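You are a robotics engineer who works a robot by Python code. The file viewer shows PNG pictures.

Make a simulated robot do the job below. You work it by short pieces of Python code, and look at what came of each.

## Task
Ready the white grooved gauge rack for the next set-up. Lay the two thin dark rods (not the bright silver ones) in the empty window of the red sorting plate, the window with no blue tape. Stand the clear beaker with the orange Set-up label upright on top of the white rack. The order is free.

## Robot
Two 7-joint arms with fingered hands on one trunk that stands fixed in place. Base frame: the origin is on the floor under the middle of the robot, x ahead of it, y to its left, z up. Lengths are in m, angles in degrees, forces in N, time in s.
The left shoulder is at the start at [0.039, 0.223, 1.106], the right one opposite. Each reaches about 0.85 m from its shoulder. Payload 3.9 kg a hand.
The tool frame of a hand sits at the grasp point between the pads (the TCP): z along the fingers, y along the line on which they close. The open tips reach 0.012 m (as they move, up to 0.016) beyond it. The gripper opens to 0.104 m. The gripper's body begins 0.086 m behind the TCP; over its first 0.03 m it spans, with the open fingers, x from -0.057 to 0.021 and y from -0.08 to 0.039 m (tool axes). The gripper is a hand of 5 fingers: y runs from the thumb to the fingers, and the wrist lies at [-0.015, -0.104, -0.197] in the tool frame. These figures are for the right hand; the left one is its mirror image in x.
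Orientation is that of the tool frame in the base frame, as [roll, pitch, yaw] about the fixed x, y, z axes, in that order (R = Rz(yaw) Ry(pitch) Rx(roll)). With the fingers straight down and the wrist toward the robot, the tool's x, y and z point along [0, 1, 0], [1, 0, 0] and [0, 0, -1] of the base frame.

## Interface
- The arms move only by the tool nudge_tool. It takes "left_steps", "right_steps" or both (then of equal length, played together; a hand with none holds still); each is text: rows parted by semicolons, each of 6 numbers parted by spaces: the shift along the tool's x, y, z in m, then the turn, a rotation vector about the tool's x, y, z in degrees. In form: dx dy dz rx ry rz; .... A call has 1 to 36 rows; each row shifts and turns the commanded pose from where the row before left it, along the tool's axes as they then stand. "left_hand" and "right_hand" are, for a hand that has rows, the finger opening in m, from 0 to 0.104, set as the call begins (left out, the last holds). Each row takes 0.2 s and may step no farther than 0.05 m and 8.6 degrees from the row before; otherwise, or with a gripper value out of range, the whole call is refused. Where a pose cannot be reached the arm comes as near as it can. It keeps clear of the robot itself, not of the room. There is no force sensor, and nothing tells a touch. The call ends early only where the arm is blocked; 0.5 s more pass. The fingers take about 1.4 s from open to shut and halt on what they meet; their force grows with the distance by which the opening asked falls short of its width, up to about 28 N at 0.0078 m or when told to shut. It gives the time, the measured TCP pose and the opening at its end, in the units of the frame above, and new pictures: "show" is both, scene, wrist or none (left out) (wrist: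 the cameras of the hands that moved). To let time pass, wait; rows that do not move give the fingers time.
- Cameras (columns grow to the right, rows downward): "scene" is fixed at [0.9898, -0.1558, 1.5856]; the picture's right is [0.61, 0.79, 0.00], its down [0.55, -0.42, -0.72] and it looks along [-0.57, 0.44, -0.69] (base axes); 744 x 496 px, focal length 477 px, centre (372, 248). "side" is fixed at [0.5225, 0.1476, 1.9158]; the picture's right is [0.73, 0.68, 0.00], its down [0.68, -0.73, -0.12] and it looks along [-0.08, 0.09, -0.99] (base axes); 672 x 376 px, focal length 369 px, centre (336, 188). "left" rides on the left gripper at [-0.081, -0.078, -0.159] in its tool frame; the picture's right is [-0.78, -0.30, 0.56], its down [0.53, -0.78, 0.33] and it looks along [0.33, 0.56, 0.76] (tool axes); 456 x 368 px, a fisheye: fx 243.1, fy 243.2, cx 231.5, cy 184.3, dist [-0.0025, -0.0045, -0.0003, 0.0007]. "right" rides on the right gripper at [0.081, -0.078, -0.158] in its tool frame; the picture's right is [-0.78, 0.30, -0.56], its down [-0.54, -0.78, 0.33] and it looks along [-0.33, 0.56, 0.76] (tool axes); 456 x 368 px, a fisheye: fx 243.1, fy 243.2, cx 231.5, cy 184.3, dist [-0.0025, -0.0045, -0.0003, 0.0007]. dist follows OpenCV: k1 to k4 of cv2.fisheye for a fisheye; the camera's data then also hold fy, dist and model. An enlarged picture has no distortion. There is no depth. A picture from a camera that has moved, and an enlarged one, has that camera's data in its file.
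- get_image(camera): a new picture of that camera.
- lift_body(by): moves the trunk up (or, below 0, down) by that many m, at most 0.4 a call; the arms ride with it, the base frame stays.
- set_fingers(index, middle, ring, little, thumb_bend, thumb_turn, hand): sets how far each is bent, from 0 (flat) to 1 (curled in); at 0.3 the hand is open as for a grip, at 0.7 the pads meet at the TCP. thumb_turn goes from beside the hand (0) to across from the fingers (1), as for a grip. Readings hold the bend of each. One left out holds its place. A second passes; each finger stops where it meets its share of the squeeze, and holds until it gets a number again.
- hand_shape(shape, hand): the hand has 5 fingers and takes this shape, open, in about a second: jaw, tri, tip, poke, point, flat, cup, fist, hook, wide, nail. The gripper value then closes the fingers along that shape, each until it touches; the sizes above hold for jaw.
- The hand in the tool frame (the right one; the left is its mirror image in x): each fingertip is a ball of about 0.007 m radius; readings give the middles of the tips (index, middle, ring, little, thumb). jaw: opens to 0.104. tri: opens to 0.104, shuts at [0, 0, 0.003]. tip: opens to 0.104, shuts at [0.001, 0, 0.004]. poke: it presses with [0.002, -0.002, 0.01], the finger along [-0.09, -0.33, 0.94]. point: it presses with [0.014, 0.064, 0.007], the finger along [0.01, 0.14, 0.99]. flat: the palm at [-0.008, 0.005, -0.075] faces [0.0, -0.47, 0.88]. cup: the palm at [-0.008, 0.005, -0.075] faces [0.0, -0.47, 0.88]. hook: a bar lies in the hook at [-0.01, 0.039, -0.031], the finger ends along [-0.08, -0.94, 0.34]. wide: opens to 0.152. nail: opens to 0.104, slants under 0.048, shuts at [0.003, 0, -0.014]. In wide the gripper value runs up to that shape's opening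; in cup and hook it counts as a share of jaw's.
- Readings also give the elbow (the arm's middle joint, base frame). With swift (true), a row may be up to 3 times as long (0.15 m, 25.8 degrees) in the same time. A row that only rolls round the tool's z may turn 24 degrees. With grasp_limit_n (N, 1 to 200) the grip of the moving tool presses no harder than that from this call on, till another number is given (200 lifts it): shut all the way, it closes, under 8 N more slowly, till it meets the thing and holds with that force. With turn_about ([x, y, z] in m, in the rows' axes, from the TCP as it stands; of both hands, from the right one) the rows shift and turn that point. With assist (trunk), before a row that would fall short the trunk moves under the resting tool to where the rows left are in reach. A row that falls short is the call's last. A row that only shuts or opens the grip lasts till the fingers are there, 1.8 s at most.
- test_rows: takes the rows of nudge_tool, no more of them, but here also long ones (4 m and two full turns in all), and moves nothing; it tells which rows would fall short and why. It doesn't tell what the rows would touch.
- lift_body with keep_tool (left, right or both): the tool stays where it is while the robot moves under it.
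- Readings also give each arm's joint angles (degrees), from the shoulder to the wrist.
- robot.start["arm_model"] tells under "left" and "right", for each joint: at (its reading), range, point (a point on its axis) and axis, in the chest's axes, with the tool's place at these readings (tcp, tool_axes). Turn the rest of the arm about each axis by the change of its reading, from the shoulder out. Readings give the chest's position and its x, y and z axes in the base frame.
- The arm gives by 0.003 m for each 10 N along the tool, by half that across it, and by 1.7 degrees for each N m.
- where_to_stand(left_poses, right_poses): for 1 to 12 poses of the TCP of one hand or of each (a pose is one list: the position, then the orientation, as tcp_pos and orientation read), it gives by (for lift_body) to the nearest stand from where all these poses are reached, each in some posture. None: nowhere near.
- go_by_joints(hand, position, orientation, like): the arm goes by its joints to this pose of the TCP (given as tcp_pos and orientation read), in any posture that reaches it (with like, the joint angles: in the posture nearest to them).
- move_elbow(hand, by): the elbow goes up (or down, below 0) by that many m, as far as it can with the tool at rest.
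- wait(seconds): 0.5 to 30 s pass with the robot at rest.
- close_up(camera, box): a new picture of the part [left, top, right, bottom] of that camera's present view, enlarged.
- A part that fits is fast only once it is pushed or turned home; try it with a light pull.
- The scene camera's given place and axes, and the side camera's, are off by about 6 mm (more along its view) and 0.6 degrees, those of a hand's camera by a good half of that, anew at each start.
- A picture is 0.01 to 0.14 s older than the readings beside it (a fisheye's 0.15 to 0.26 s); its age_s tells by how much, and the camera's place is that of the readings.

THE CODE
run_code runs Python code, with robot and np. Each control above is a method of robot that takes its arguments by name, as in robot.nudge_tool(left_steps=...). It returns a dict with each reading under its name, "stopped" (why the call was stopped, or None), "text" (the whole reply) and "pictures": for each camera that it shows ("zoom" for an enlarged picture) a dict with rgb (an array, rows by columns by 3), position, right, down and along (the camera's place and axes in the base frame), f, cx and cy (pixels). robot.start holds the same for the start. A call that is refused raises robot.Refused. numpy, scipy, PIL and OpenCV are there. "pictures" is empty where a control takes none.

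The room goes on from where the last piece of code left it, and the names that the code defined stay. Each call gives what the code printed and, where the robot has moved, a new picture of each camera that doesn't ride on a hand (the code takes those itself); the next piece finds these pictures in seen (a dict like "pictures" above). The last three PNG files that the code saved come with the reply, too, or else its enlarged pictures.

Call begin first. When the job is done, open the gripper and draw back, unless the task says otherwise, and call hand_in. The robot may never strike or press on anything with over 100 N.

Request:
begin()

```text
The code runs in /workdir/runs/start0.
clock: 0.0
left_tcp_pos: [0.3279, 0.4208, 1.1071]
left_orientation: [179.9, 0.0, 90.1]
left_width: 0.1035
left_shape: jaw
left_bend: [0.3, 0.3, 0.3, 0.3, 0.3, 0.97]
left_fingertips: [[-0.0062, 0.0577, 0.0026], [0.0104, 0.0588, 0.0035], [0.0275, 0.0598, -0.0002], [0.0433, 0.0566, -0.0198], [-0.0006, -0.0591, 0.0016]]
left_joint angles: [53.0, 116.5, -18.9, 121.3, 109.2, -70.8, 21.3]
left_elbow: [-0.0508, 0.5178, 1.2144]
right_tcp_pos: [0.3652, 0.0465, 1.1392]
right_orientation: [-180.0, 0.1, 89.9]
right_width: 0.1036
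right_shape: jaw
right_bend: [0.3, 0.3, 0.3, 0.3, 0.3, 0.97]
right_fingertips: [[0.0063, 0.0571, 0.0037], [-0.011, 0.0587, 0.0035], [-0.0285, 0.0589, -0.0001], [-0.0433, 0.0572, -0.0189], [-0.001, -0.059, 0.0022]]
right_joint angles: [142.8, 12.7, -91.1, 107.0, -80.3, 88.2, -85.8]
right_elbow: [0.2591, -0.2745, 1.3425]
trunk travel left (down, up): [-0.225, 0.166]
chest position: [-0.0015, 0.0022, 1.1095]
chest axes: [[0.995, 0.0002, -0.0999], [-0.0004, 1.0, -0.002], [0.0999, 0.002, 0.995]]
at 0 s; pictures: scene, side
```

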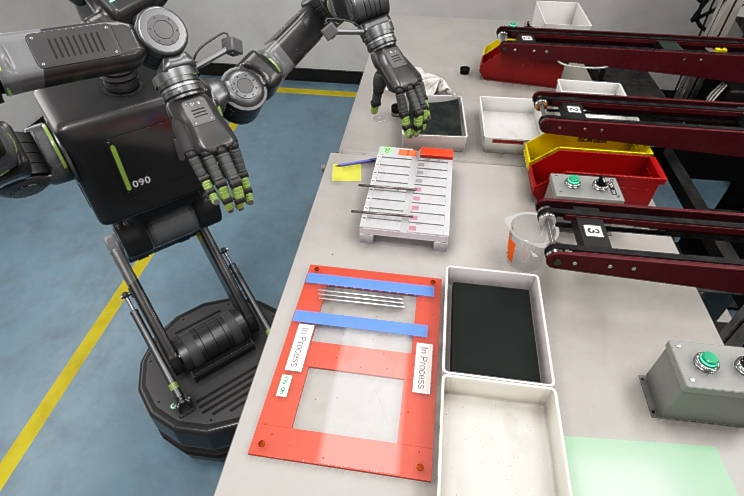

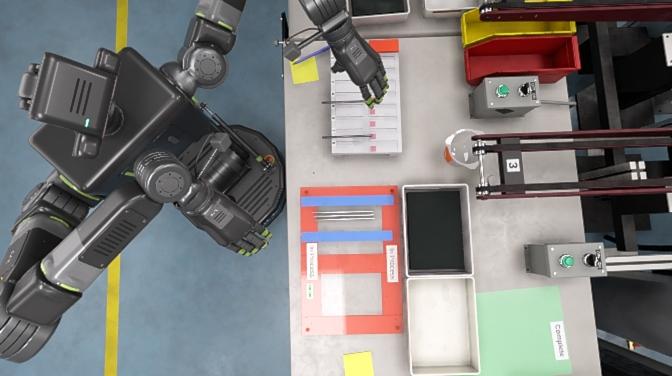

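```python
import json
print(robot.start.keys())
print(json.dumps(robot.start['arm_model'],default=str))
for k,v in robot.start['pictures'].items():
    print(k,{a:b for a,b in v.items() if a!='rgb'})
z1=robot.close_up(camera='scene',box=[330,130,480,260])
z2=robot.close_up(camera='side',box=[300,30,420,170])
z3=robot.close_up(camera='scene',box=[480,190,600,290])
print(z1['text'])
```

```text
dict_keys(['stopped', 'text', 'clock', 'left_tcp_pos', 'left_orientation', 'left_width', 'left_shape', 'left_bend', 'left_fingertips', 'left_joint angles', 'left_elbow', 'right_tcp_pos', 'right_orientation', 'right_width', 'right_shape', 'right_bend', 'right_fingertips', 'right_joint angles', 'right_elbow', 'trunk travel left (down, up)', 'chest position', 'chest axes', 'pictures', 'arm_model'])
{"left": {"at": [52.96, 116.46, -18.91, 121.31, 109.24, -70.81, 21.26], "range": [[-66.0, 170.0], [-23.0, 147.0], [-147.0, 147.0], [2.0, 144.0], [-164.0, 164.0], [-115.0, 115.0], [-172.0, 172.0]], "point": [[0.0402, 0.1513, 0.0009], [0.0401, 0.2208, 0.0011], [0.0052, 0.3088, 0.0276], [-0.0604, 0.5168, 0.1012], [0.026, 0.5004, 0.1463], [0.2049, 0.43, 0.2194], [0.2422, 0.4302, 0.179]], "axis": [[0.0002, -1.0, -0.002], [0.6026, -0.0015, 0.7981], [0.3558, -0.8946, -0.2703], [0.4805, 0.4232, -0.7681], [-0.8697, 0.3424, -0.3554], [-0.2646, -0.9314, -0.2498], [-0.6793, -0.0038, 0.7338]], "slides": [false, false, false, false, false, false, false], "tcp": [0.3287, 0.4159, 0.0336], "tool_axes": [[-0.0016, 1.0, 0.0037], [0.9949, 0.0012, 0.1009], [0.1009, 0.0038, -0.9949]]}, "right": {"at": [142.81, 12.69, -91.06, 107.05, -80.28, 88.15, -85.82], "range": [[-66.0, 170.0], [-23.0, 147.0], [-147.0, 147.0], [2.0, 144.0], [-164.0, 164.0], [-115.0, 115.0], [-172.0, 172.0]], "point": [[0.0402, -0.1558, 0.0003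], [0.0402, -0.2253, 0.0002], [0.0982, -0.247, 0.0765], [0.2364, -0.2782, 0.2579], [0.2455, -0.1802, 0.267], [0.2389, 0.0248, 0.2528], [0.2762, 0.025, 0.2124]], "axis": [[0.0002, -1.0, -0.002], [0.7965, 0.0014, -0.6046], [0.5899, -0.2211, 0.7766], [-0.7939, 0.0167, 0.6078], [-0.032, 0.9971, -0.0692], [-0.7325, -0.0705, -0.6771], [0.6787, 0.0031, -0.7344]], "slides": [false, false, false, false, false, false, false], "tcp": [0.3625, 0.0406, 0.067], "tool_axes": [[-0.0004, 1.0, 0.0039], [0.995, 0.0, 0.1], [0.1, 0.0039, -0.995]]}}
scene {'position': array([ 0.9898, -0.1558,  1.5856]), 'right': array([0.6113, 0.7914, 0.    ]), 'down': array([ 0.548 , -0.4233, -0.7214]), 'along': array([-0.571 ,  0.441 , -0.6925]), 'f': 476.9, 'cx': 372.0, 'cy': 248.0, 'age_s': 0.044}
right {'position': array([0.2884, 0.1263, 1.297 ]), 'right': array([ 0.2957, -0.7758,  0.5573]), 'down': array([-0.7764, -0.5351, -0.333 ]), 'along': array([ 0.5566, -0.3342, -0.7606]), 'f': 243.1, 'cx': 231.5, 'cy': 184.3, 'fy': 243.2, 'dist': array([-0.0025, -0.0045, -0.0003,  0.0007]), 'model': 'fisheye', 'age_s': 0.237}
left {'position': array([0.2512, 0.3387, 1.2668]), 'right': array([-0.2942, -0.7764, -0.5574]), 'down': array([-0.7773,  0.5337, -0.3331]), 'along': array([ 0.5561,  0.3352, -0.7605]), 'f': 243.1, 'cx': 231.5, 'cy': 184.3, 'fy': 243.2, 'dist': array([-0.0025, -0.0045, -0.0003,  0.0007]), 'model': 'fisheye', 'age_s': 0.236}
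side {'position': array([0.5225, 0.1476, 1.9158]), 'right': array([0.7329, 0.6803, 0.    ]), 'down': array([ 0.6752, -0.7274, -0.1225]), 'along': array([-0.0833,  0.0897, -0.9925]), 'f': 368.8, 'cx': 336.0, 'cy': 188.0, 'age_s': 0.031}
3.82 times; it has an f, cx and cy of its own
at 0 s; pictures: 002_zoom.png, 003_zoom.png, 004_zoom.png
```

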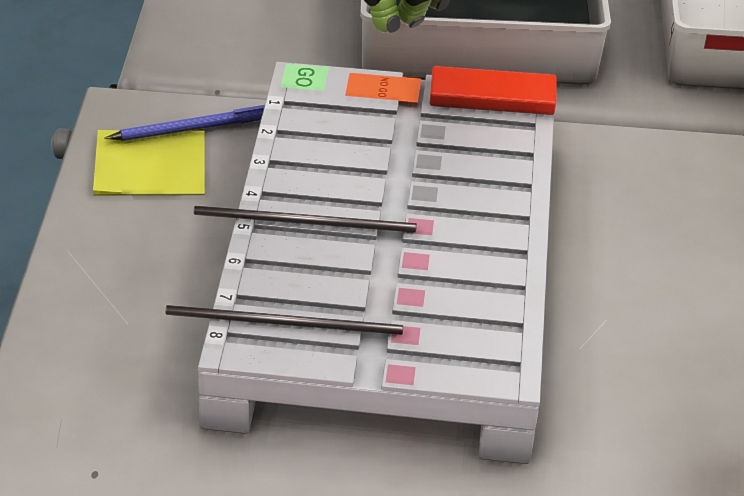

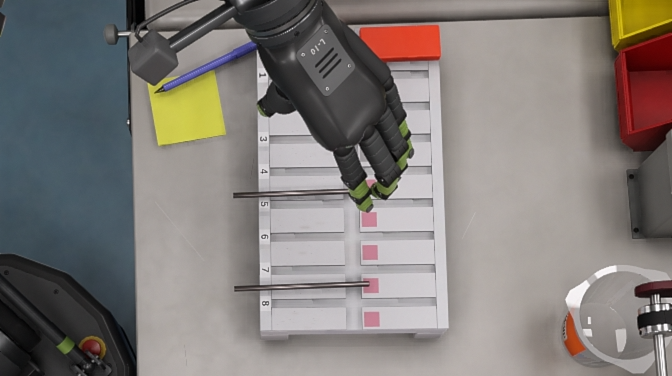

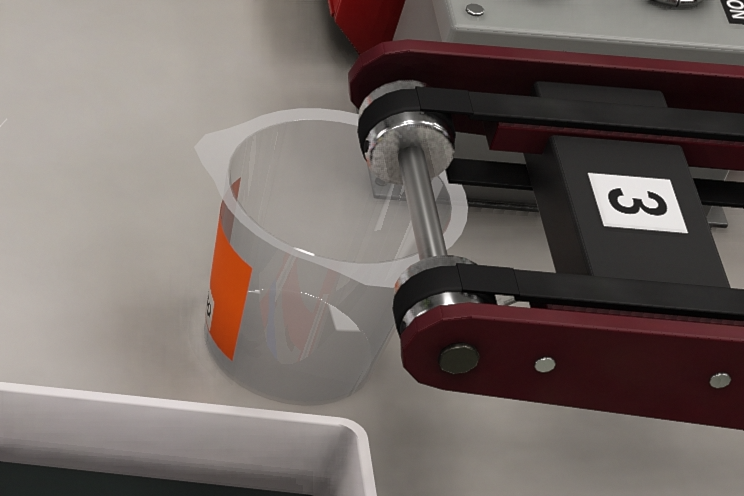

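```python
from PIL import Image
import cv2
from scipy.spatial.transform import Rotation as Rot
def save(p,name,scale=1):
    im=Image.fromarray(p['rgb'] if isinstance(p,dict) else p)
    if scale!=1: im=im.resize((int(im.width*scale),int(im.height*scale)),Image.LANCZOS)
    im.save(name)
def ray(p,u,v):
    x=(u-p['cx'])/p['f']; y=(v-p['cy'])/p.get('fy',p['f'])
    if p.get('model')=='fisheye':
        K=np.array([[p['f'],0,p['cx']],[0,p['fy'],p['cy']],[0,0,1.]])
        x,y=cv2.fisheye.undistortPoints(np.array([[[u,v]]],float),K,np.array(p['dist'],float))[0,0]
    d=x*np.array(p['right'])+y*np.array(p['down'])+np.array(p['along'])
    return np.array(p['position']),d/np.linalg.norm(d)
def onz(p,u,v,z):
    o,d=ray(p,u,v); return o+d*(z-o[2])/d[2]
def tri(*obs):
    A=np.zeros((3,3));b=np.zeros(3);rs=[]
    for p,u,v in obs:
        o,d=ray(p,u,v);M=np.eye(3)-np.outer(d,d);A+=M;b+=M@o;rs.append((o,M))
    X=np.linalg.solve(A,b)
    return X.round(4),[round(float(np.linalg.norm(M@(X-o))),4) for o,M in rs]
def proj(p,X):
    d=np.array(X)-p['position'];x,y,z=d@p['right'],d@p['down'],d@p['along']
    if p.get('model')=='fisheye':
        r=np.hypot(x,y);th=np.arctan2(r,z);k=p['dist']
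        td=th*(1+k[0]*th**2+k[1]*th**4+k[2]*th**6+k[3]*th**8)
        return np.array([p['cx']+p['f']*td*x/r,p['cy']+p['fy']*td*y/r])
    return np.array([p['cx']+p['f']*x/z,p['cy']+p.get('fy',p['f'])*y/z])
Z1=z1['pictures']['zoom'];Z2=z2['pictures']['zoom'];Z3=z3['pictures']['zoom']
print('rodA end',tri((Z1,195,210),(Z2,233,195)))
print('rodB end',tri((Z1,166,310),(Z2,234,289)))
print('rodB in',tri((Z1,403,330),(Z2,369,284)))
print('rack corner near L',tri((Z1,199,369),(Z2,260,331)))
print('rack corner near R',tri((Z1,540,403),(Z2,449,328)))
print('red block',tri((Z1,556,74),(Z2,439,25)))
print('note',tri((Z1,204,194),(Z2,226,134)),tri((Z1,94,191),(Z2,156,145)))
S0=robot.start['pictures']['scene'];D0=robot.start['pictures']['side']
save(robot.start['pictures']['left'],'l.png',2);save(robot.start['pictures']['right'],'r.png',2)
z4=robot.close_up(camera='side',box=[420,110,520,200]);Z4=z4['pictures']['zoom'];save(Z4,'z4.png')
```

```text
rodA end (array([0.2398, 0.3874, 0.9058]), [0.0034, 0.0034])
rodB end (array([0.3109, 0.3135, 0.9084]), [0.0032, 0.0032])
rodB in (array([0.4096, 0.4122, 0.9085]), [0.0044, 0.0044])
rack corner near L (array([0.3606, 0.3001, 0.9043]), [0.003, 0.003])
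rack corner near R (array([0.5012, 0.4343, 0.9055]), [0.0052, 0.0052])
red block (array([0.2727, 0.6725, 0.912 ]), [0.0059, 0.0059])
note (array([0.1703, 0.446 , 0.8526]), [0.0041, 0.0041]) (array([0.1239, 0.3845, 0.8554]), [0.0019, 0.0019])
at 0 s; pictures: l.png, r.png, z4.png
```

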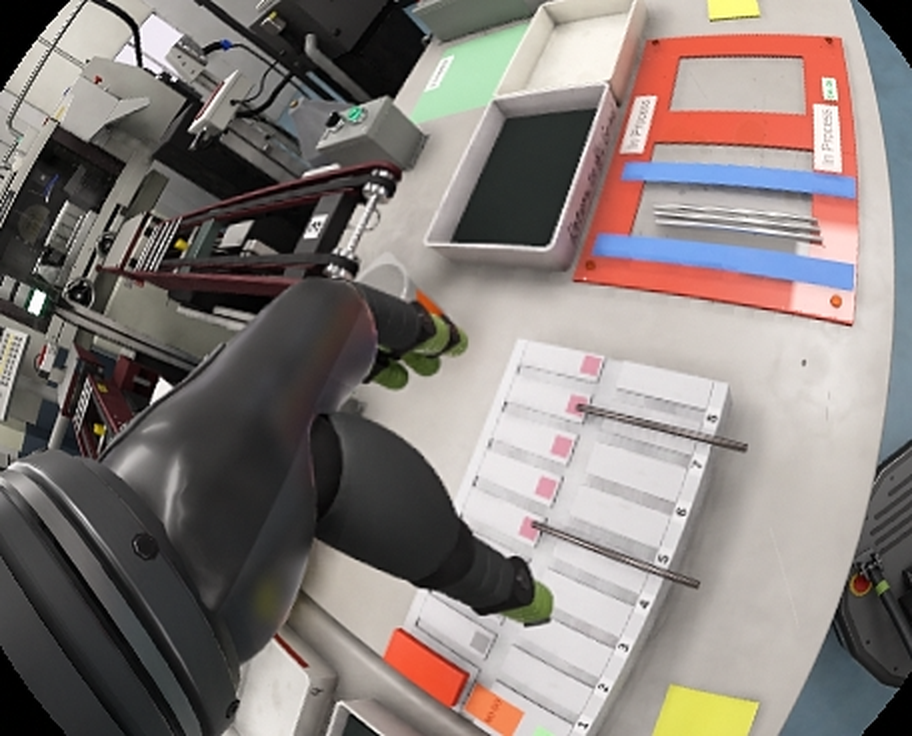

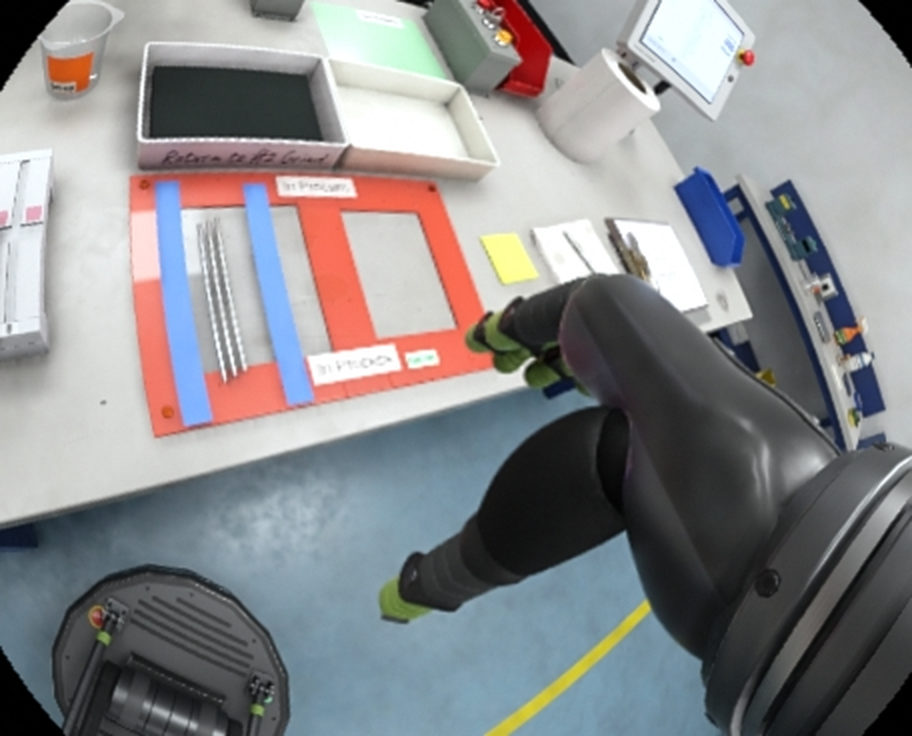

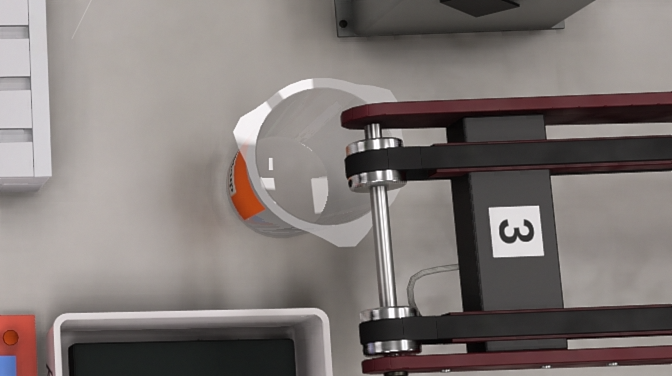

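```python
L0=robot.start['pictures']['left'];R0=robot.start['pictures']['right']
def zoom(cam,box,name=None):
    p=robot.close_up(camera=cam,box=box)['pictures']['zoom']
    if name: save(p,name)
    return p
Z5=zoom('side',[285,175,425,345],'a.png')
Z6=zoom('scene',[235,255,455,490],'b.png')
Z7=zoom('left',[250,165,390,310],'c.png')
print({a:b for a,b in Z7.items() if a!='rgb'})
```

```text
{'position': array([0.2512, 0.3387, 1.2668]), 'right': array([-0.2942, -0.7764, -0.5574]), 'down': array([-0.7773,  0.5337, -0.3331]), 'along': array([ 0.5561,  0.3352, -0.7605]), 'f': 577.8, 'cx': -44.5, 'cy': 56.5, 'age_s': 0.236}
at 0 s; pictures: a.png, b.png, c.png
```

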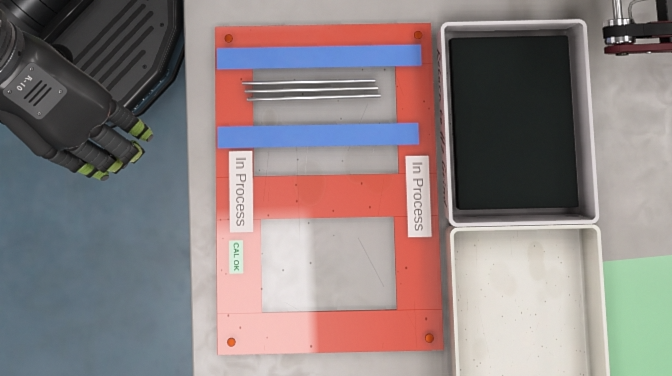

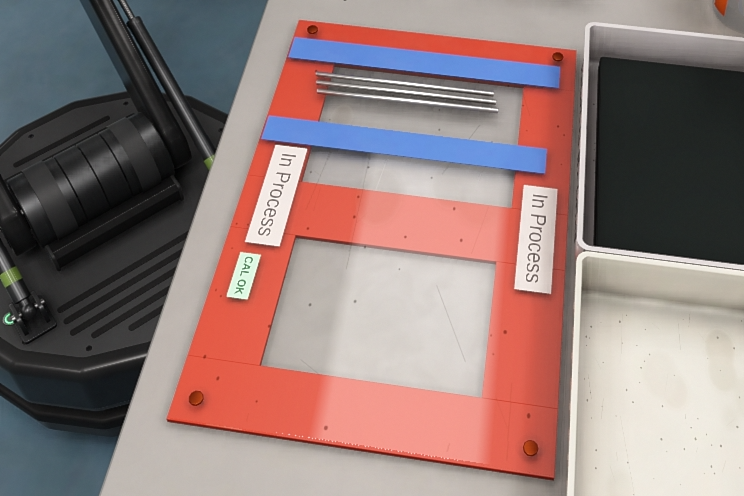

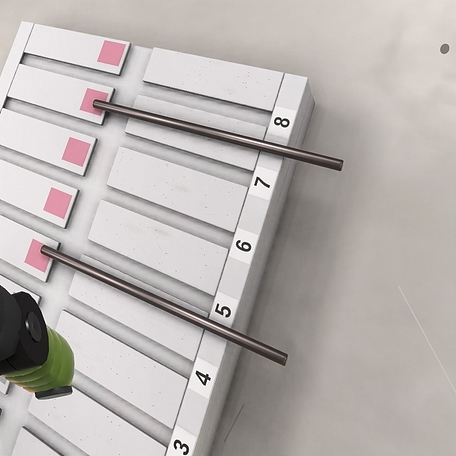

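```python
for n,a,b in [('TL',(260,218),(296,236)),('TR',(395,216),(496,262)),('BR',(397,309),(483,398)),('BL',(262,312),(261,365))]:
    print(n,tri((Z5,*a),(Z6,*b)))
for n,a,b in [('bolt1',(229,38),(312,30)),('bolt2',(418,35),(557,57)),('bolt3',(429,338),(530,448)),('bolt4',(231,342),(196,398))]:
    print(n,tri((Z5,*a),(Z6,*b)))
print('A out',tri((Z1,195,210),(Z2,233,195),(Z7,286,359)),tri((Z1,195,210),(Z7,286,359)),tri((Z2,233,195),(Z7,286,359)))
print('A in',tri((Z1,416,228),(Z7,43,250)))
print('B out',tri((Z1,166,310),(Z2,234,289),(Z7,342,165)),tri((Z1,166,310),(Z7,342,165)),tri((Z2,234,289),(Z7,342,165)))
print('B in',tri((Z1,403,330),(Z2,369,284),(Z7,94,103)),tri((Z1,403,330),(Z7,94,103)),tri((Z2,369,284),(Z7,94,103)))
print('beaker spout',tri((Z3,195,147),(Z4,234,132)), tri((Z3,375,285),(Z4,345,246)))
Z8=zoom('right',[5,0,85,60],'a.png')
Z9=zoom('left',[140,70,250,190],'b.png')
Z10=zoom('side',[400,60,660,290],'c.png')
```

```text
TL (array([0.5657, 0.0359, 0.8663]), [0.0015, 0.0015])
TR (array([0.6866, 0.1514, 0.8688]), [0.0042, 0.0042])
BR (array([0.7645, 0.0705, 0.8709]), [0.0026, 0.0026])
BL (array([ 0.6454, -0.0445,  0.8719]), [0.0011, 0.0011])
bolt1 (array([0.3796, 0.1738, 0.8678]), [0.003, 0.003])
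bolt2 (array([0.5546, 0.3414, 0.8687]), [0.0049, 0.0049])
bolt3 (array([0.8138, 0.0717, 0.879 ]), [0.0033, 0.0033])
bolt4 (array([ 0.6412, -0.0948,  0.8784]), [0.0008, 0.0008])
A out (array([0.2433, 0.3862, 0.9096]), [0.0046, 0.0031, 0.0027]) (array([0.244 , 0.3843, 0.91  ]), [0.0034, 0.0034]) (array([0.2461, 0.3859, 0.9222]), [0.0004, 0.0004])
A in (array([0.3423, 0.4811, 0.9121]), [0.0045, 0.0045])
B out (array([0.313 , 0.3129, 0.9111]), [0.0041, 0.0028, 0.0018]) (array([0.3132, 0.3114, 0.911 ]), [0.0028, 0.0028]) (array([0.314 , 0.3145, 0.9162]), [0.0005, 0.0005])
B in (array([0.4119, 0.4111, 0.9125]), [0.0056, 0.0036, 0.0023]) (array([0.4116, 0.409 , 0.9128]), [0.0038, 0.0038]) (array([0.4129, 0.413 , 0.9153]), [0.001, 0.001])
beaker spout (array([0.5675, 0.5218, 0.9495]), [0.006, 0.006]) (array([0.6668, 0.5127, 0.9511]), [0.0066, 0.0066])
at 0 s; pictures: a.png, b.png, c.png
```

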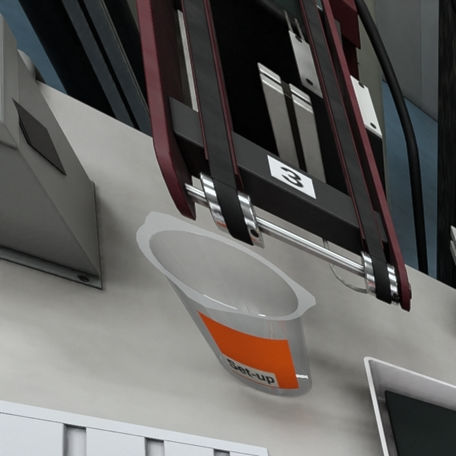

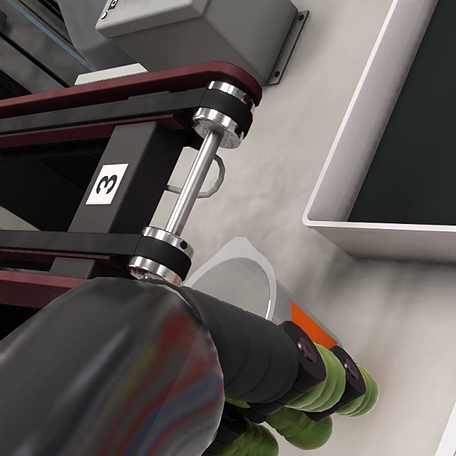

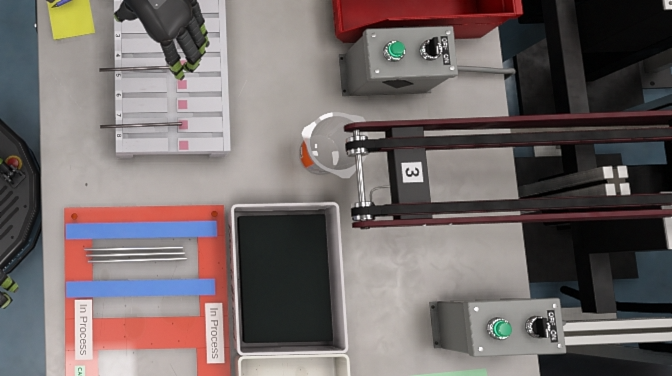

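```python
ST=dict(robot.start)
def upd(r):
    global ST
    for k,v in r.items():
        if k not in('pictures','text'): ST[k]=v
    return r
def Rm(o): return Rot.from_euler('xyz',o,degrees=True).as_matrix()
def eul(R): return Rot.from_matrix(R).as_euler('xyz',degrees=True)
def pose(h): return np.array(ST[h+'_tcp_pos'],float),Rm(ST[h+'_orientation'])
def rows_between(p0,R0,p1,R1,step=0.03,ang=6,n=None):
    rv=Rot.from_matrix(R0.T@R1).as_rotvec()
    if n is None: n=max(1,int(np.ceil(max(np.linalg.norm(p1-p0)/step,np.degrees(np.linalg.norm(rv))/ang))))
    rows=[];R=R0.copy();dR=Rot.from_rotvec(rv/n).as_matrix()
    for i in range(n):
        d=R.T@((p1-p0)/n);rows.append(list(d)+list(np.degrees(rv/n)));R=R@dR
    return rows
def txt(rows): return '; '.join(' '.join('%.5f'%x for x in r) for r in rows)
def path_rows(h,wps,step=0.03,ang=6):
    p,R=pose(h);rows=[]
    for q,Q in wps:
        q=np.array(q,float);Q=R if Q is None else (np.array(Q) if np.shape(Q)==(3,3) else Rm(Q))
        rows+=rows_between(p,R,q,Q,step,ang);p,R=q,Q
    return rows
def status(h):
    print(h,ST[h+'_tcp_pos'],ST[h+'_orientation'],'w',ST[h+'_width'],'J',ST[h+'_joint angles'],'elb',ST[h+'_elbow'],'stop',ST.get('stopped'),'t',ST['clock'])
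def move(h,wps,step=0.03,ang=6,grip=None,**kw):
    rows=path_rows(h,wps,step,ang);r=None
    for i in range(0,len(rows),36):
        a={h+'_steps':txt(rows[i:i+36])}
        if grip is not None: a[h+'_hand']=grip
        r=upd(robot.nudge_tool(**a,**kw))
        if r['stopped']: print('STOPPED',r['text']);break
    status(h);return r
def test(h,wps,step=0.04,ang=8):
    rows=path_rows(h,wps,step,ang)
    if len(rows)>36: rows=path_rows(h,wps,0.15,25)
    r=robot.test_rows(**{h+'_steps':txt(rows)});print(len(rows),r['text']);return r
def pic(cam,name=None,scale=2):
    p=robot.get_image(camera=cam)['pictures'][cam]
    if name: save(p,name,scale)
    return p
DN=lambda yaw:[180,0,yaw]
test('left',[([0.362,0.361,1.05],DN(44)),([0.362,0.361,0.9],None),([0.362,0.361,1.0],None),([0.665,0.053,0.95],None),([0.665,0.053,0.85],None)])
test('left',[([0.293,0.433,1.05],DN(44)),([0.293,0.433,0.9],None)])
test('right',[([0.40,-0.22,1.14],DN(90))])
print(robot.where_to_stand(left_poses=[[0.362,0.361,0.895,180,0,44],[0.293,0.433,0.895,180,0,44],[0.68,0.04,0.85,180,0,44]])['text'])
```

```text
27 every row is in reach
left fingertips at the last pose, as now bent (base frame): [[0.702, 0.006, 0.848], [0.715, 0.017, 0.847], [0.728, 0.028, 0.851], [0.737, 0.04, 0.87], [0.625, 0.094, 0.85]]
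10 every row is in reach
left fingertips at the last pose, as now bent (base frame): [[0.33, 0.385, 0.899], [0.343, 0.397, 0.898], [0.356, 0.408, 0.901], [0.365, 0.42, 0.92], [0.253, 0.474, 0.9]]
7 every row is in reach
right fingertips at the last pose, as now bent (base frame): [[0.459, -0.217, 1.137], [0.46, -0.234, 1.136], [0.46, -0.251, 1.14], [0.458, -0.266, 1.159], [0.342, -0.223, 1.138]]
by: -0.2
at 0 s; pictures: scene, side
```

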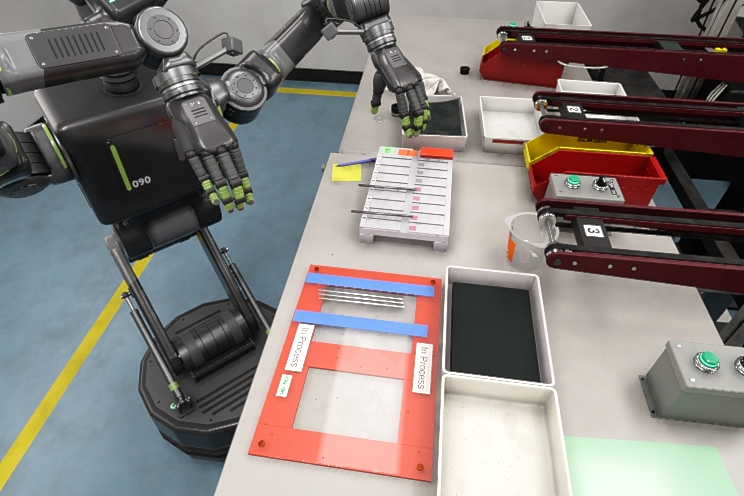

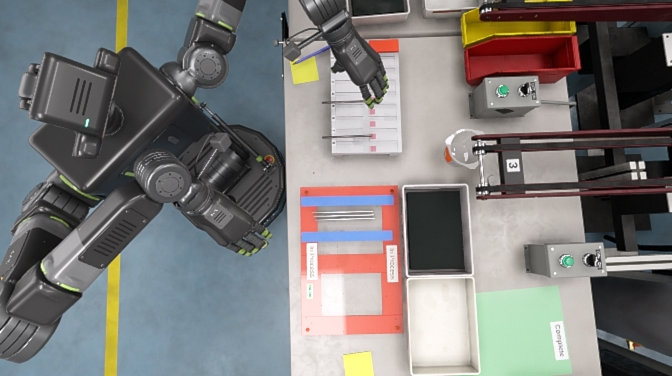

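```python
ZR0a=zoom('right',[55,75,255,225])
move('right',[([0.38,-0.22,1.16],DN(90))])
move('left',[([0.362,0.361,1.03],DN(44))])
r=upd(robot.hand_shape(shape='nail',hand='left'));print(r['text'])
L1=pic('left','a.png')
print({a:b for a,b in L1.items() if a!='rgb'})
```

```text
right [0.3817, -0.2247, 1.1605] [-180.0, 0.2, 89.9] w 0.1036 J [143.0, 59.5, -91.2, 120.5, -81.6, 94.0, -118.7] elb [0.1627, -0.4956, 1.243] stop None t 3.0
left [0.3629, 0.3602, 1.0286] [179.9, -0.1, 44.0] w 0.1035 J [55.3, 95.9, -28.7, 116.8, 116.6, -72.0, -21.2] elb [0.0297, 0.5503, 1.1329] stop None t 5.6
clock: 6.5
left_tcp_pos: [0.363, 0.3601, 1.0287]
left_orientation: [179.9, -0.1, 44.0]
left_width: 0.1033
left_shape: nail
left_bend: [0.31, 0.92, 0.93, 0.93, 0.3, 0.97]
left_fingertips: [[-0.0002, 0.0573, 0.0028], [0.0091, -0.0037, -0.0458], [0.0256, -0.0068, -0.0521], [0.0371, -0.0091, -0.0577], [-0.0006, -0.0591, 0.0016]]
left_joint angles: [55.3, 95.9, -28.7, 116.9, 116.6, -71.9, -21.2]
left_elbow: [0.0297, 0.5503, 1.1329]
right_tcp_pos: [0.3828, -0.2244, 1.1599]
right_orientation: [-180.0, 0.1, 89.9]
right_width: 0.1036
right_shape: jaw
right_bend: [0.3, 0.3, 0.3, 0.3, 0.3, 0.97]
right_fingertips: [[0.0063, 0.0571, 0.0037], [-0.011, 0.0587, 0.0035], [-0.0285, 0.0589, -0.0001], [-0.0433, 0.0572, -0.0189], [-0.001, -0.059, 0.0022]]
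right_joint angles: [143.0, 59.5, -91.1, 120.5, -81.6, 94.0, -118.7]
right_elbow: [0.1627, -0.4956, 1.243]
trunk travel left (down, up): [-0.225, 0.166]
chest position: [-0.0005, 0.0003, 1.1098]
chest axes: [[0.995, -0.0001, -0.0994], [0.0, 1.0, -0.0007], [0.0994, 0.0007, 0.995]]
{'position': array([0.2499, 0.3605, 1.189 ]), 'right': array([-0.7627, -0.3265, -0.5582]), 'down': array([-0.1517,  0.9294, -0.3364]), 'along': array([ 0.6287, -0.1718, -0.7584]), 'f': 243.1, 'cx': 231.5, 'cy': 184.3, 'fy': 243.2, 'dist': array([-0.0025, -0.0045, -0.0003,  0.0007]), 'model': 'fisheye', 'age_s': 0.226}
at 7 s; pictures: scene, side, a.png
```

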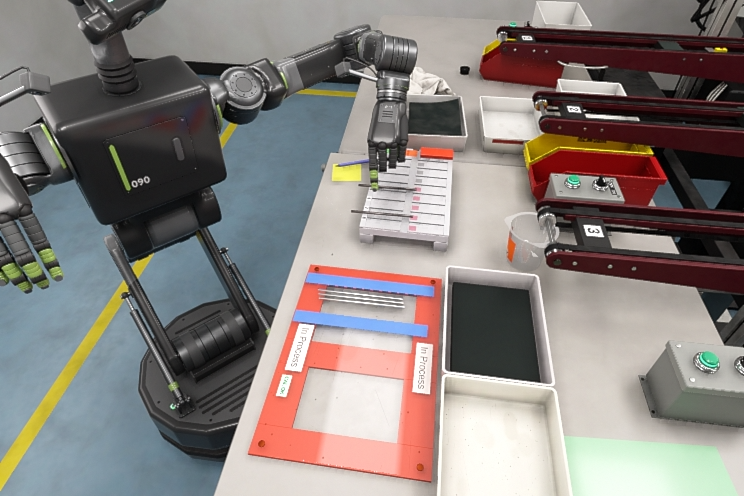

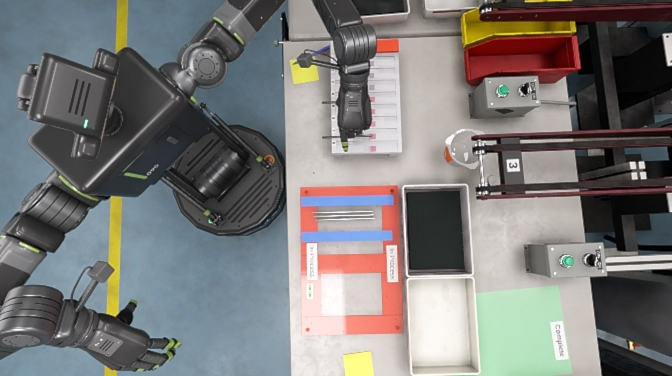

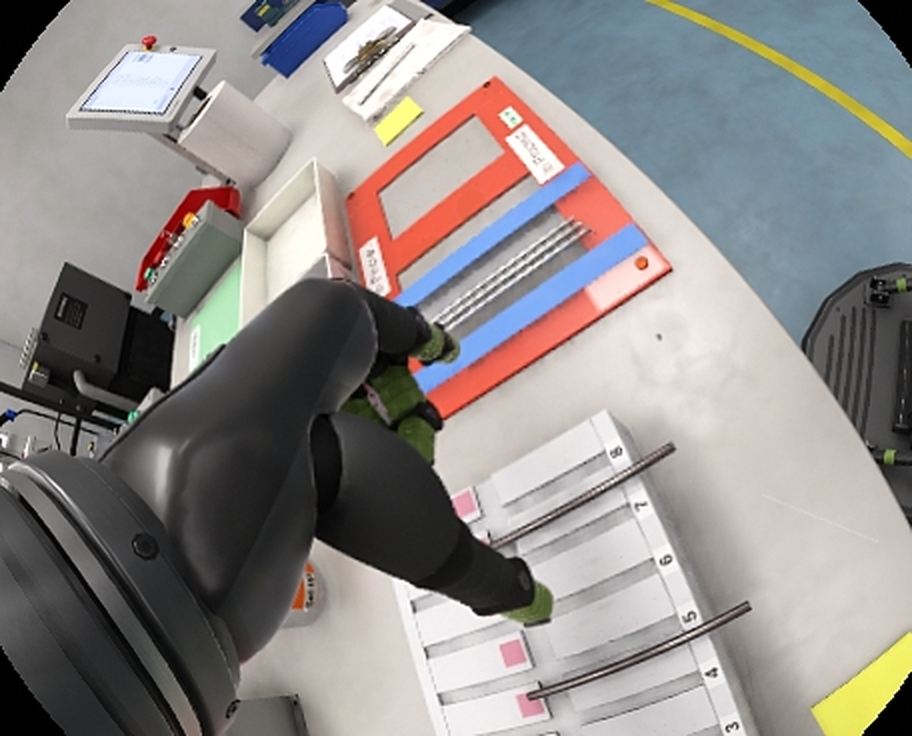

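```python
ZL1=zoom('left',[230,190,390,368],'a.png')
def hold(h,w,n=3,**kw):
    r=upd(robot.nudge_tool(**{h+'_steps':txt([[0]*6]*n),h+'_hand':w},**kw));status(h);print(ST[h+'_fingertips'],ST[h+'_bend']);return r
hold('left',0.02)
move('left',[([0.362,0.361,0.96],DN(44))],step=0.02)
L2=pic('left','b.png')
ZL2=zoom('left',[200,130,420,368],'c.png')
print({a:b for a,b in ZL2.items() if a!='rgb'})
```

```text
left [0.363, 0.3601, 1.0287] [179.9, -0.1, 44.0] w 0.0193 J [55.3, 95.9, -28.7, 116.9, 116.6, -72.0, -21.2] elb [0.0297, 0.5503, 1.1329] stop None t 8.9
[[-0.0031, 0.0176, -0.0128], [0.0085, -0.0035, -0.047], [0.0244, -0.0069, -0.0548], [0.0363, -0.0077, -0.0616], [-0.0019, -0.0183, -0.0149]] [0.72, 0.93, 0.95, 0.96, 0.5, 1.0]
left [0.3611, 0.3617, 0.9609] [-179.8, -0.1, 43.9] w 0.0197 J [50.9, 100.9, -40.3, 120.4, 115.5, -57.4, -27.7] elb [0.0119, 0.5476, 1.1514] stop None t 10.1
{'position': array([0.2495, 0.362 , 1.1206]), 'right': array([-0.7666, -0.3235, -0.5546]), 'down': array([-0.1543,  0.9314, -0.3298]), 'along': array([ 0.6233, -0.1674, -0.7639]), 'f': 279.1, 'cx': 58.2, 'cy': 80.9, 'age_s': 0.215}
at 10 s; pictures: scene, side, a.png, b.png, c.png
```

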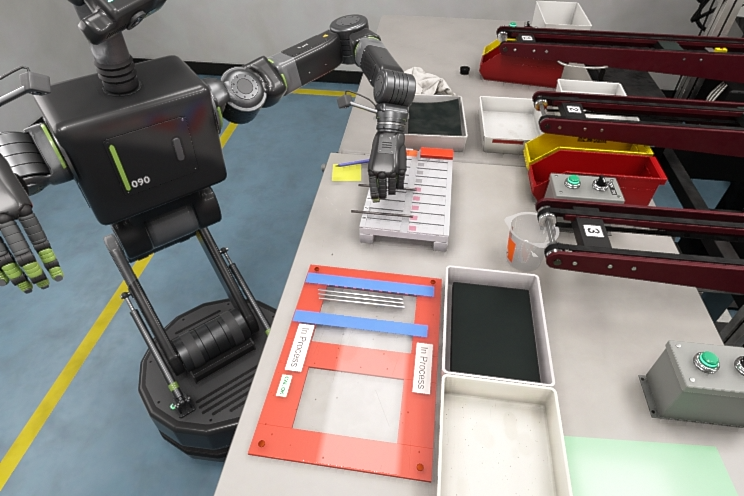

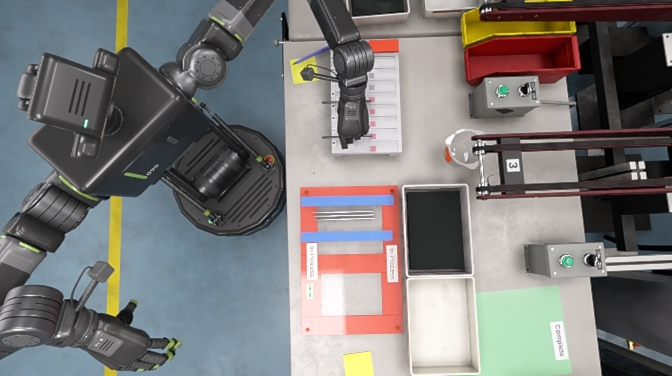

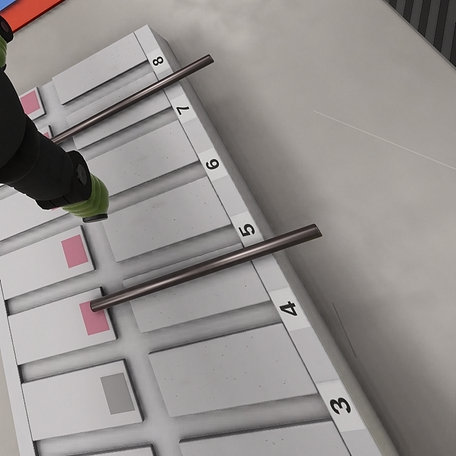

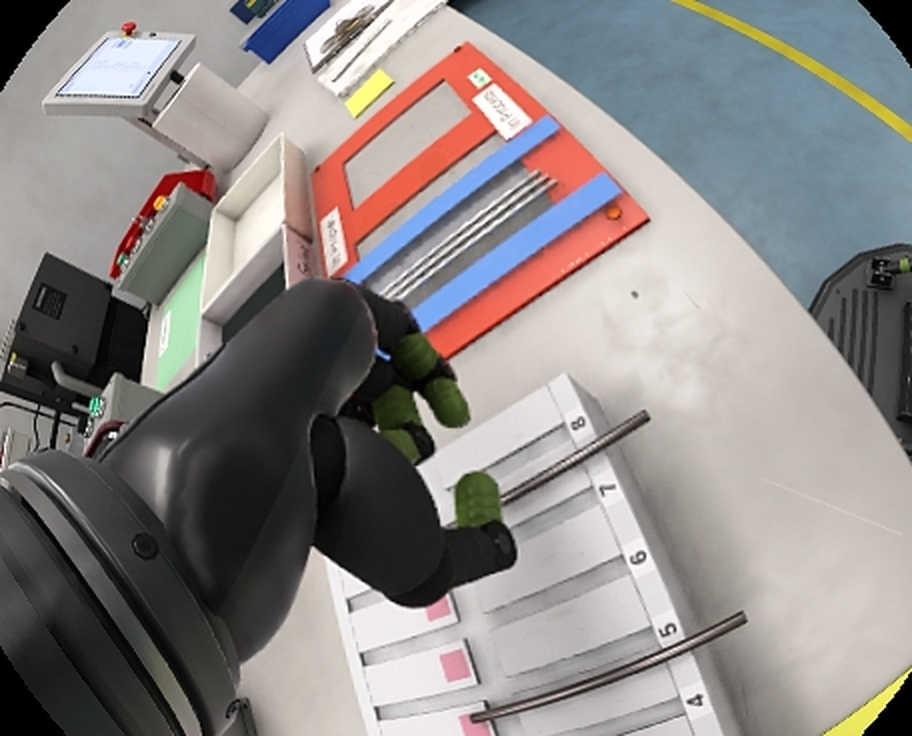

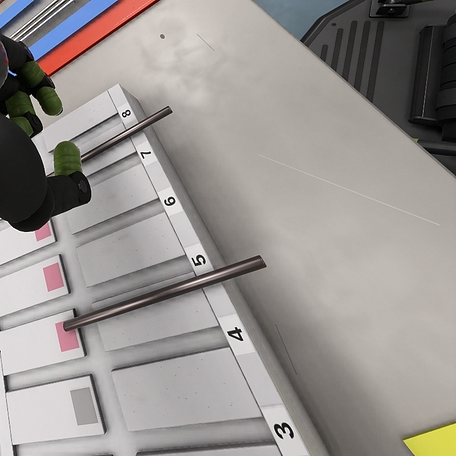

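```python
from scipy.optimize import least_squares
for p in(Z1,Z3,Z6,S0): p['cam']='scene'
for p in(Z2,Z4,Z5,Z10,D0): p['cam']='side'
for p in(Z7,Z9,ZL1,ZL2,L0,L1,L2): p['cam']='left'
for p in(Z8,R0,ZR0a): p['cam']='right'
OBS={
'Aout':[(Z1,195,210),(Z2,233,195),(Z7,286,359),(ZL1,319,230),(ZL2,263,261)],
'Bout':[(Z1,166,310),(Z2,234,289),(Z7,342,165),(ZL1,211,59),(ZL2,170,110)],
'Ain':[(Z1,416,228),(Z7,43,250),(ZL1,93,305),(ZL2,66,326)],
'Bin':[(Z1,403,330),(Z2,369,284),(Z7,94,103)],
'rackNL':[(Z1,199,369),(Z2,260,331),(Z7,307,77),(ZL1,148,24),(ZL2,119,84)],
'rackNR':[(Z1,540,403),(Z2,449,328),(L0,522/2,340/2),(R0,51/2,150/2)],
'pink5':[(Z1,415,261),(Z2,369,219),(ZL1,75,251),(ZL2,53,277)],
'pink8':[(Z1,400,375),(Z2,372,319),(Z7,112,53),(L0,591/2,365/2)],
'grey4':[(Z1,425,194),(ZL1,117,393),(ZL2,83,406)],
'dot':[(Z1,95,474),(Z7,445,48),(ZL2,162,36),(L1,659/2,337/2),(R0,103/2,402/2),(Z10,86,185)],
'bolt1':[(Z5,229,38),(Z6,312,30),(L0,836/2,301/2),(L1,642/2,263/2),(L2,614/2,213/2),(R0,167/2,412/2)],
'bolt2':[(Z5,418,35),(Z6,557,57),(L0,590/2,265/2),(R0,145/2,185/2)],
'bolt3':[(Z5,429,338),(Z6,530,448),(L0,655/2,43/2),(R0,431/2,188/2)],
'bolt4':[(Z5,231,342),(Z6,196,398),(L0,829/2,41/2),(L1,487/2,85/2)],
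'TL':[(Z5,260,218),(Z6,296,236),(R0,376/2,338/2),(L0,808/2,117/2),(L1,505/2,153/2)],
'TR':[(Z5,395,216),(Z6,496,262),(R0,341/2,210/2),(L0,669/2,111/2),(L1,391/2,240/2)],
'BR':[(Z5,397,309),(Z6,483,398),(R0,417/2,213/2),(L0,680/2,57/2),(L1,378/2,193/2)],
'BL':[(Z5,262,312),(Z6,261,365),(R0,457/2,328/2),(L0,803/2,58/2),(L1,475/2,115/2)],
'note':[(Z1,204,194),(Z2,226,134),(L0,669/2,686/2)],
'note2':[(Z1,94,191),(Z2,156,145),(L0,759/2,701/2)],
'sp1':[(Z3,195,147),(Z4,234,132),(Z8,150,212)][:2],
'sp2':[(Z3,375,285),(Z4,345,246),(Z9,241,236),(Z8,315,301)],
}
CAMS=['scene','side','left','right'];CORR={c:np.zeros(6) for c in CAMS}
def corr(p,c=None):
    c=CORR[p['cam']] if c is None else c
    M=np.array([p['right'],p['down'],p['along']]).T
    M2=M@Rot.from_rotvec(c[3:]).as_matrix()
    q=dict(p);q['position']=p['position']+M@c[:3];q['right'],q['down'],q['along']=M2.T
    return q
def BA(verbose=True):
    names=list(OBS);X0=np.array([tri(*OBS[n])[0] for n in names])
    def res(x):
        cs={c:x[6*i:6*i+6] for i,c in enumerate(CAMS)};P=x[24:].reshape(-1,3);out=[];cache={}
        for c in CAMS:
            s=1 if c in('scene','side') else 0.6
            out+=list(cs[c][:3]/(np.array([.004,.004,.008])*s))+list(cs[c][3:]/(np.radians(.5)*s))
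        for n,X in zip(names,P):
            for p,u,v in OBS[n]:
                if id(p) not in cache: cache[id(p)]=corr(p,cs[p['cam']])
                sg=1.0 if p['cam'] in('scene','side') else max(0.8,p['f']*0.003)
                out+=list((proj(cache[id(p)],X)-[u,v])/sg)
        return np.array(out)
    s=least_squares(res,np.r_[np.zeros(24),X0.ravel()],loss='soft_l1',x_scale=0.01)
    for i,c in enumerate(CAMS):
        CORR[c]=s.x[6*i:6*i+6]
        if verbose: print(c,(CORR[c][:3]*1000).round(1),np.degrees(CORR[c][3:]).round(2))
    PT=dict(zip(names,s.x[24:].reshape(-1,3)))
    if verbose:
      for n in names: print(n,PT[n].round(4),[round(float(np.linalg.norm(proj(corr(p),PT[n])-[u,v])),1) for p,u,v in OBS[n]])
    return PT
PT=BA()
```

```text
scene [  2.7   3.2 -29.1] [-0.34  0.57  0.1 ]
side [ 0.9  1.7 -3.5] [-0.24  0.31  0.28]
left [-4.3 -0.3  7. ] [-0.15  0.15 -0.33]
right [2.3 2.3 4.6] [-0.27  0.2  -0.05]
Aout [0.2501 0.3921 0.9015] [0.6, 0.3, 0.6, 0.9, 0.1]
Bout [0.3205 0.318  0.9024] [0.3, 0.1, 0.7, 1.4, 2.4]
Ain [0.3508 0.4922 0.901 ] [0.1, 1.6, 2.6, 1.1]
Bin [0.4213 0.4183 0.9023] [0.1, 0.3, 0.9]
rackNL [0.3707 0.3045 0.8976] [0.2, 0.6, 1.4, 2.7, 2.1]
rackNR [0.5137 0.4411 0.8975] [0.4, 0.6, 1.6, 0.3]
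pink5 [0.3735 0.4714 0.8988] [0.3, 0.3, 2.5, 0.6]
pink8 [0.4484 0.3923 0.8999] [0.3, 0.5, 0.3, 0.4]
grey4 [0.3244 0.5248 0.8979] [0.8, 3.0, 0.3]
dot [0.3638 0.2323 0.8499] [0.4, 1.7, 1.9, 1.2, 0.4, 0.4]
bolt1 [0.3884 0.1756 0.8589] [0.8, 0.5, 0.6, 1.4, 1.5, 0.4]
bolt2 [0.568  0.3463 0.8593] [0.4, 0.3, 0.4, 0.4]
bolt3 [0.8312 0.0706 0.8595] [0.4, 0.1, 0.6, 0.4]
bolt4 [ 0.6514 -0.1009  0.8602] [0.3, 0.4, 0.3, 0.5]
TL [0.5764 0.0342 0.8538] [0.9, 0.5, 0.8, 1.1, 1.0]
TR [0.7007 0.1514 0.8552] [1.4, 0.1, 0.5, 0.7, 0.9]
BR [0.7802 0.0691 0.8529] [0.3, 0.7, 0.4, 0.4, 0.4]
BL [ 0.656  -0.0487  0.8535] [0.5, 0.2, 0.3, 0.3, 0.3]
note [0.1793 0.4533 0.8458] [0.4, 1.1, 1.0]
note2 [0.1345 0.39   0.8508] [1.2, 1.7, 0.5]
sp1 [0.5824 0.5294 0.9439] [0.2, 0.2]
sp2 [0.6834 0.5206 0.9444] [0.1, 0.1, 0.6, 0.1]
at 10 s; pictures: none, as the robot has not moved
```

```python
from PIL import ImageDraw
def zoom(cam,box,name=None):
    p=robot.close_up(camera=cam,box=box)['pictures']['zoom'];p['cam']=cam
    if name: save(p,name)
    return p
def pic(cam,name=None,scale=2):
    p=robot.get_image(camera=cam)['pictures'][cam];p['cam']=cam
    if name: save(p,name,scale)
    return p
def tips(h):
    p,R=pose(h);return np.array([p+R@np.array(t) for t in ST[h+'_fingertips']])
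def overlay(p,pts,name,scale=2,rad=0.007,raw=True):
    im=Image.fromarray(p['rgb']).resize((p['rgb'].shape[1]*scale,p['rgb'].shape[0]*scale),Image.LANCZOS);d=ImageDraw.Draw(im)
    for q,col in([(p,'yellow')] if raw else [])+[(corr(p),'red')]:
        for X in pts:
            u,v=proj(q,X)*scale;r=max(2,rad*q['f']/((X-q['position'])@q['along'])*scale)
            d.ellipse([u-r,v-r,u+r,v+r],outline=col)
    im.save(name)
ZL3=zoom('left',[190,170,280,290])
T=tips('left')
overlay(ZL3,T[[0,4]],'a.png')
ZS=zoom('scene',[345,160,435,230]);overlay(ZS,T[[0,4]],'b.png',scale=1)
```

```text
at 10 s; pictures: a.png, b.png
```

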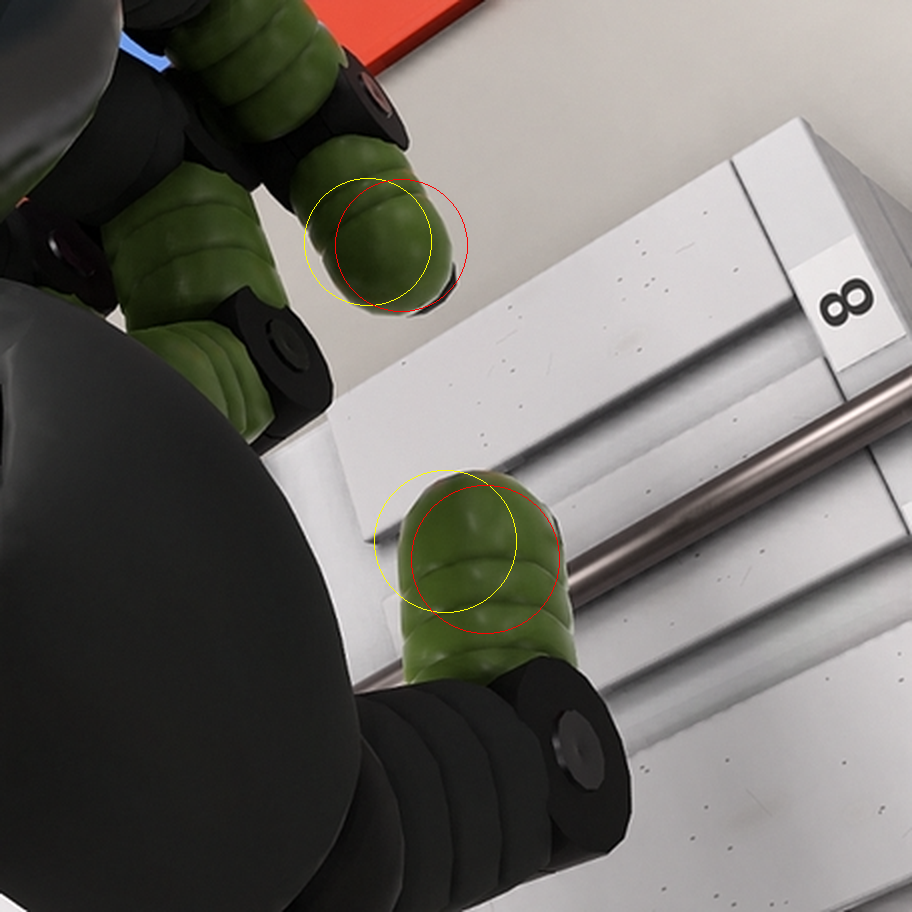

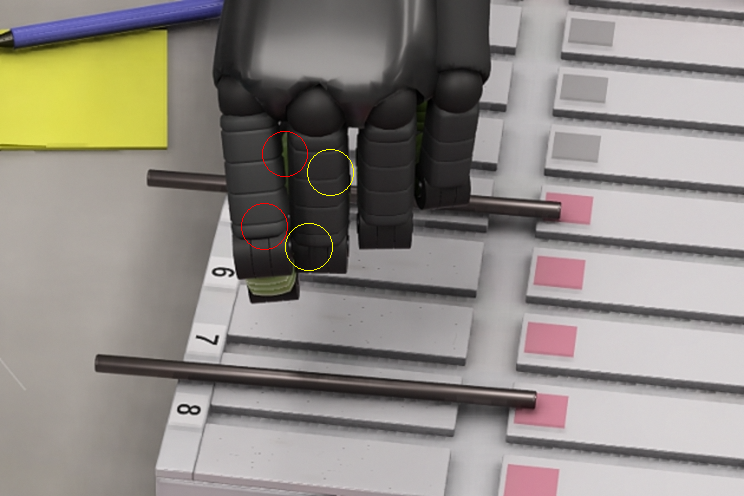

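```python
KNOWN=[(ZL3,194,125,T[0].copy()),(ZL3,240,272,T[4].copy())]
move('left',[([0.30,0.44,0.98],DN(44))],step=0.025)
L3=pic('left','a.png')
ZL4=zoom('left',[200,150,400,368]);save(ZL4,'b.png',2)
ZS2=zoom('scene',[340,130,460,250]);T3=tips('left');overlay(ZS2,T3[[0,4]],'c.png',scale=1)
print(ST['left_fingertips'])
```

```text
left [0.298, 0.4392, 0.9808] [179.9, 0.4, 43.9] w 0.0197 J [60.2, 117.1, -54.6, 115.7, 133.6, -60.5, -51.5] elb [-0.0659, 0.5223, 1.1935] stop None t 11.9
[[-0.0036, 0.0171, -0.0135], [0.0085, -0.0035, -0.047], [0.0244, -0.0069, -0.0548], [0.0363, -0.0077, -0.0616], [-0.0019, -0.0183, -0.0149]]
at 12 s; pictures: scene, side, a.png, b.png, c.png
```

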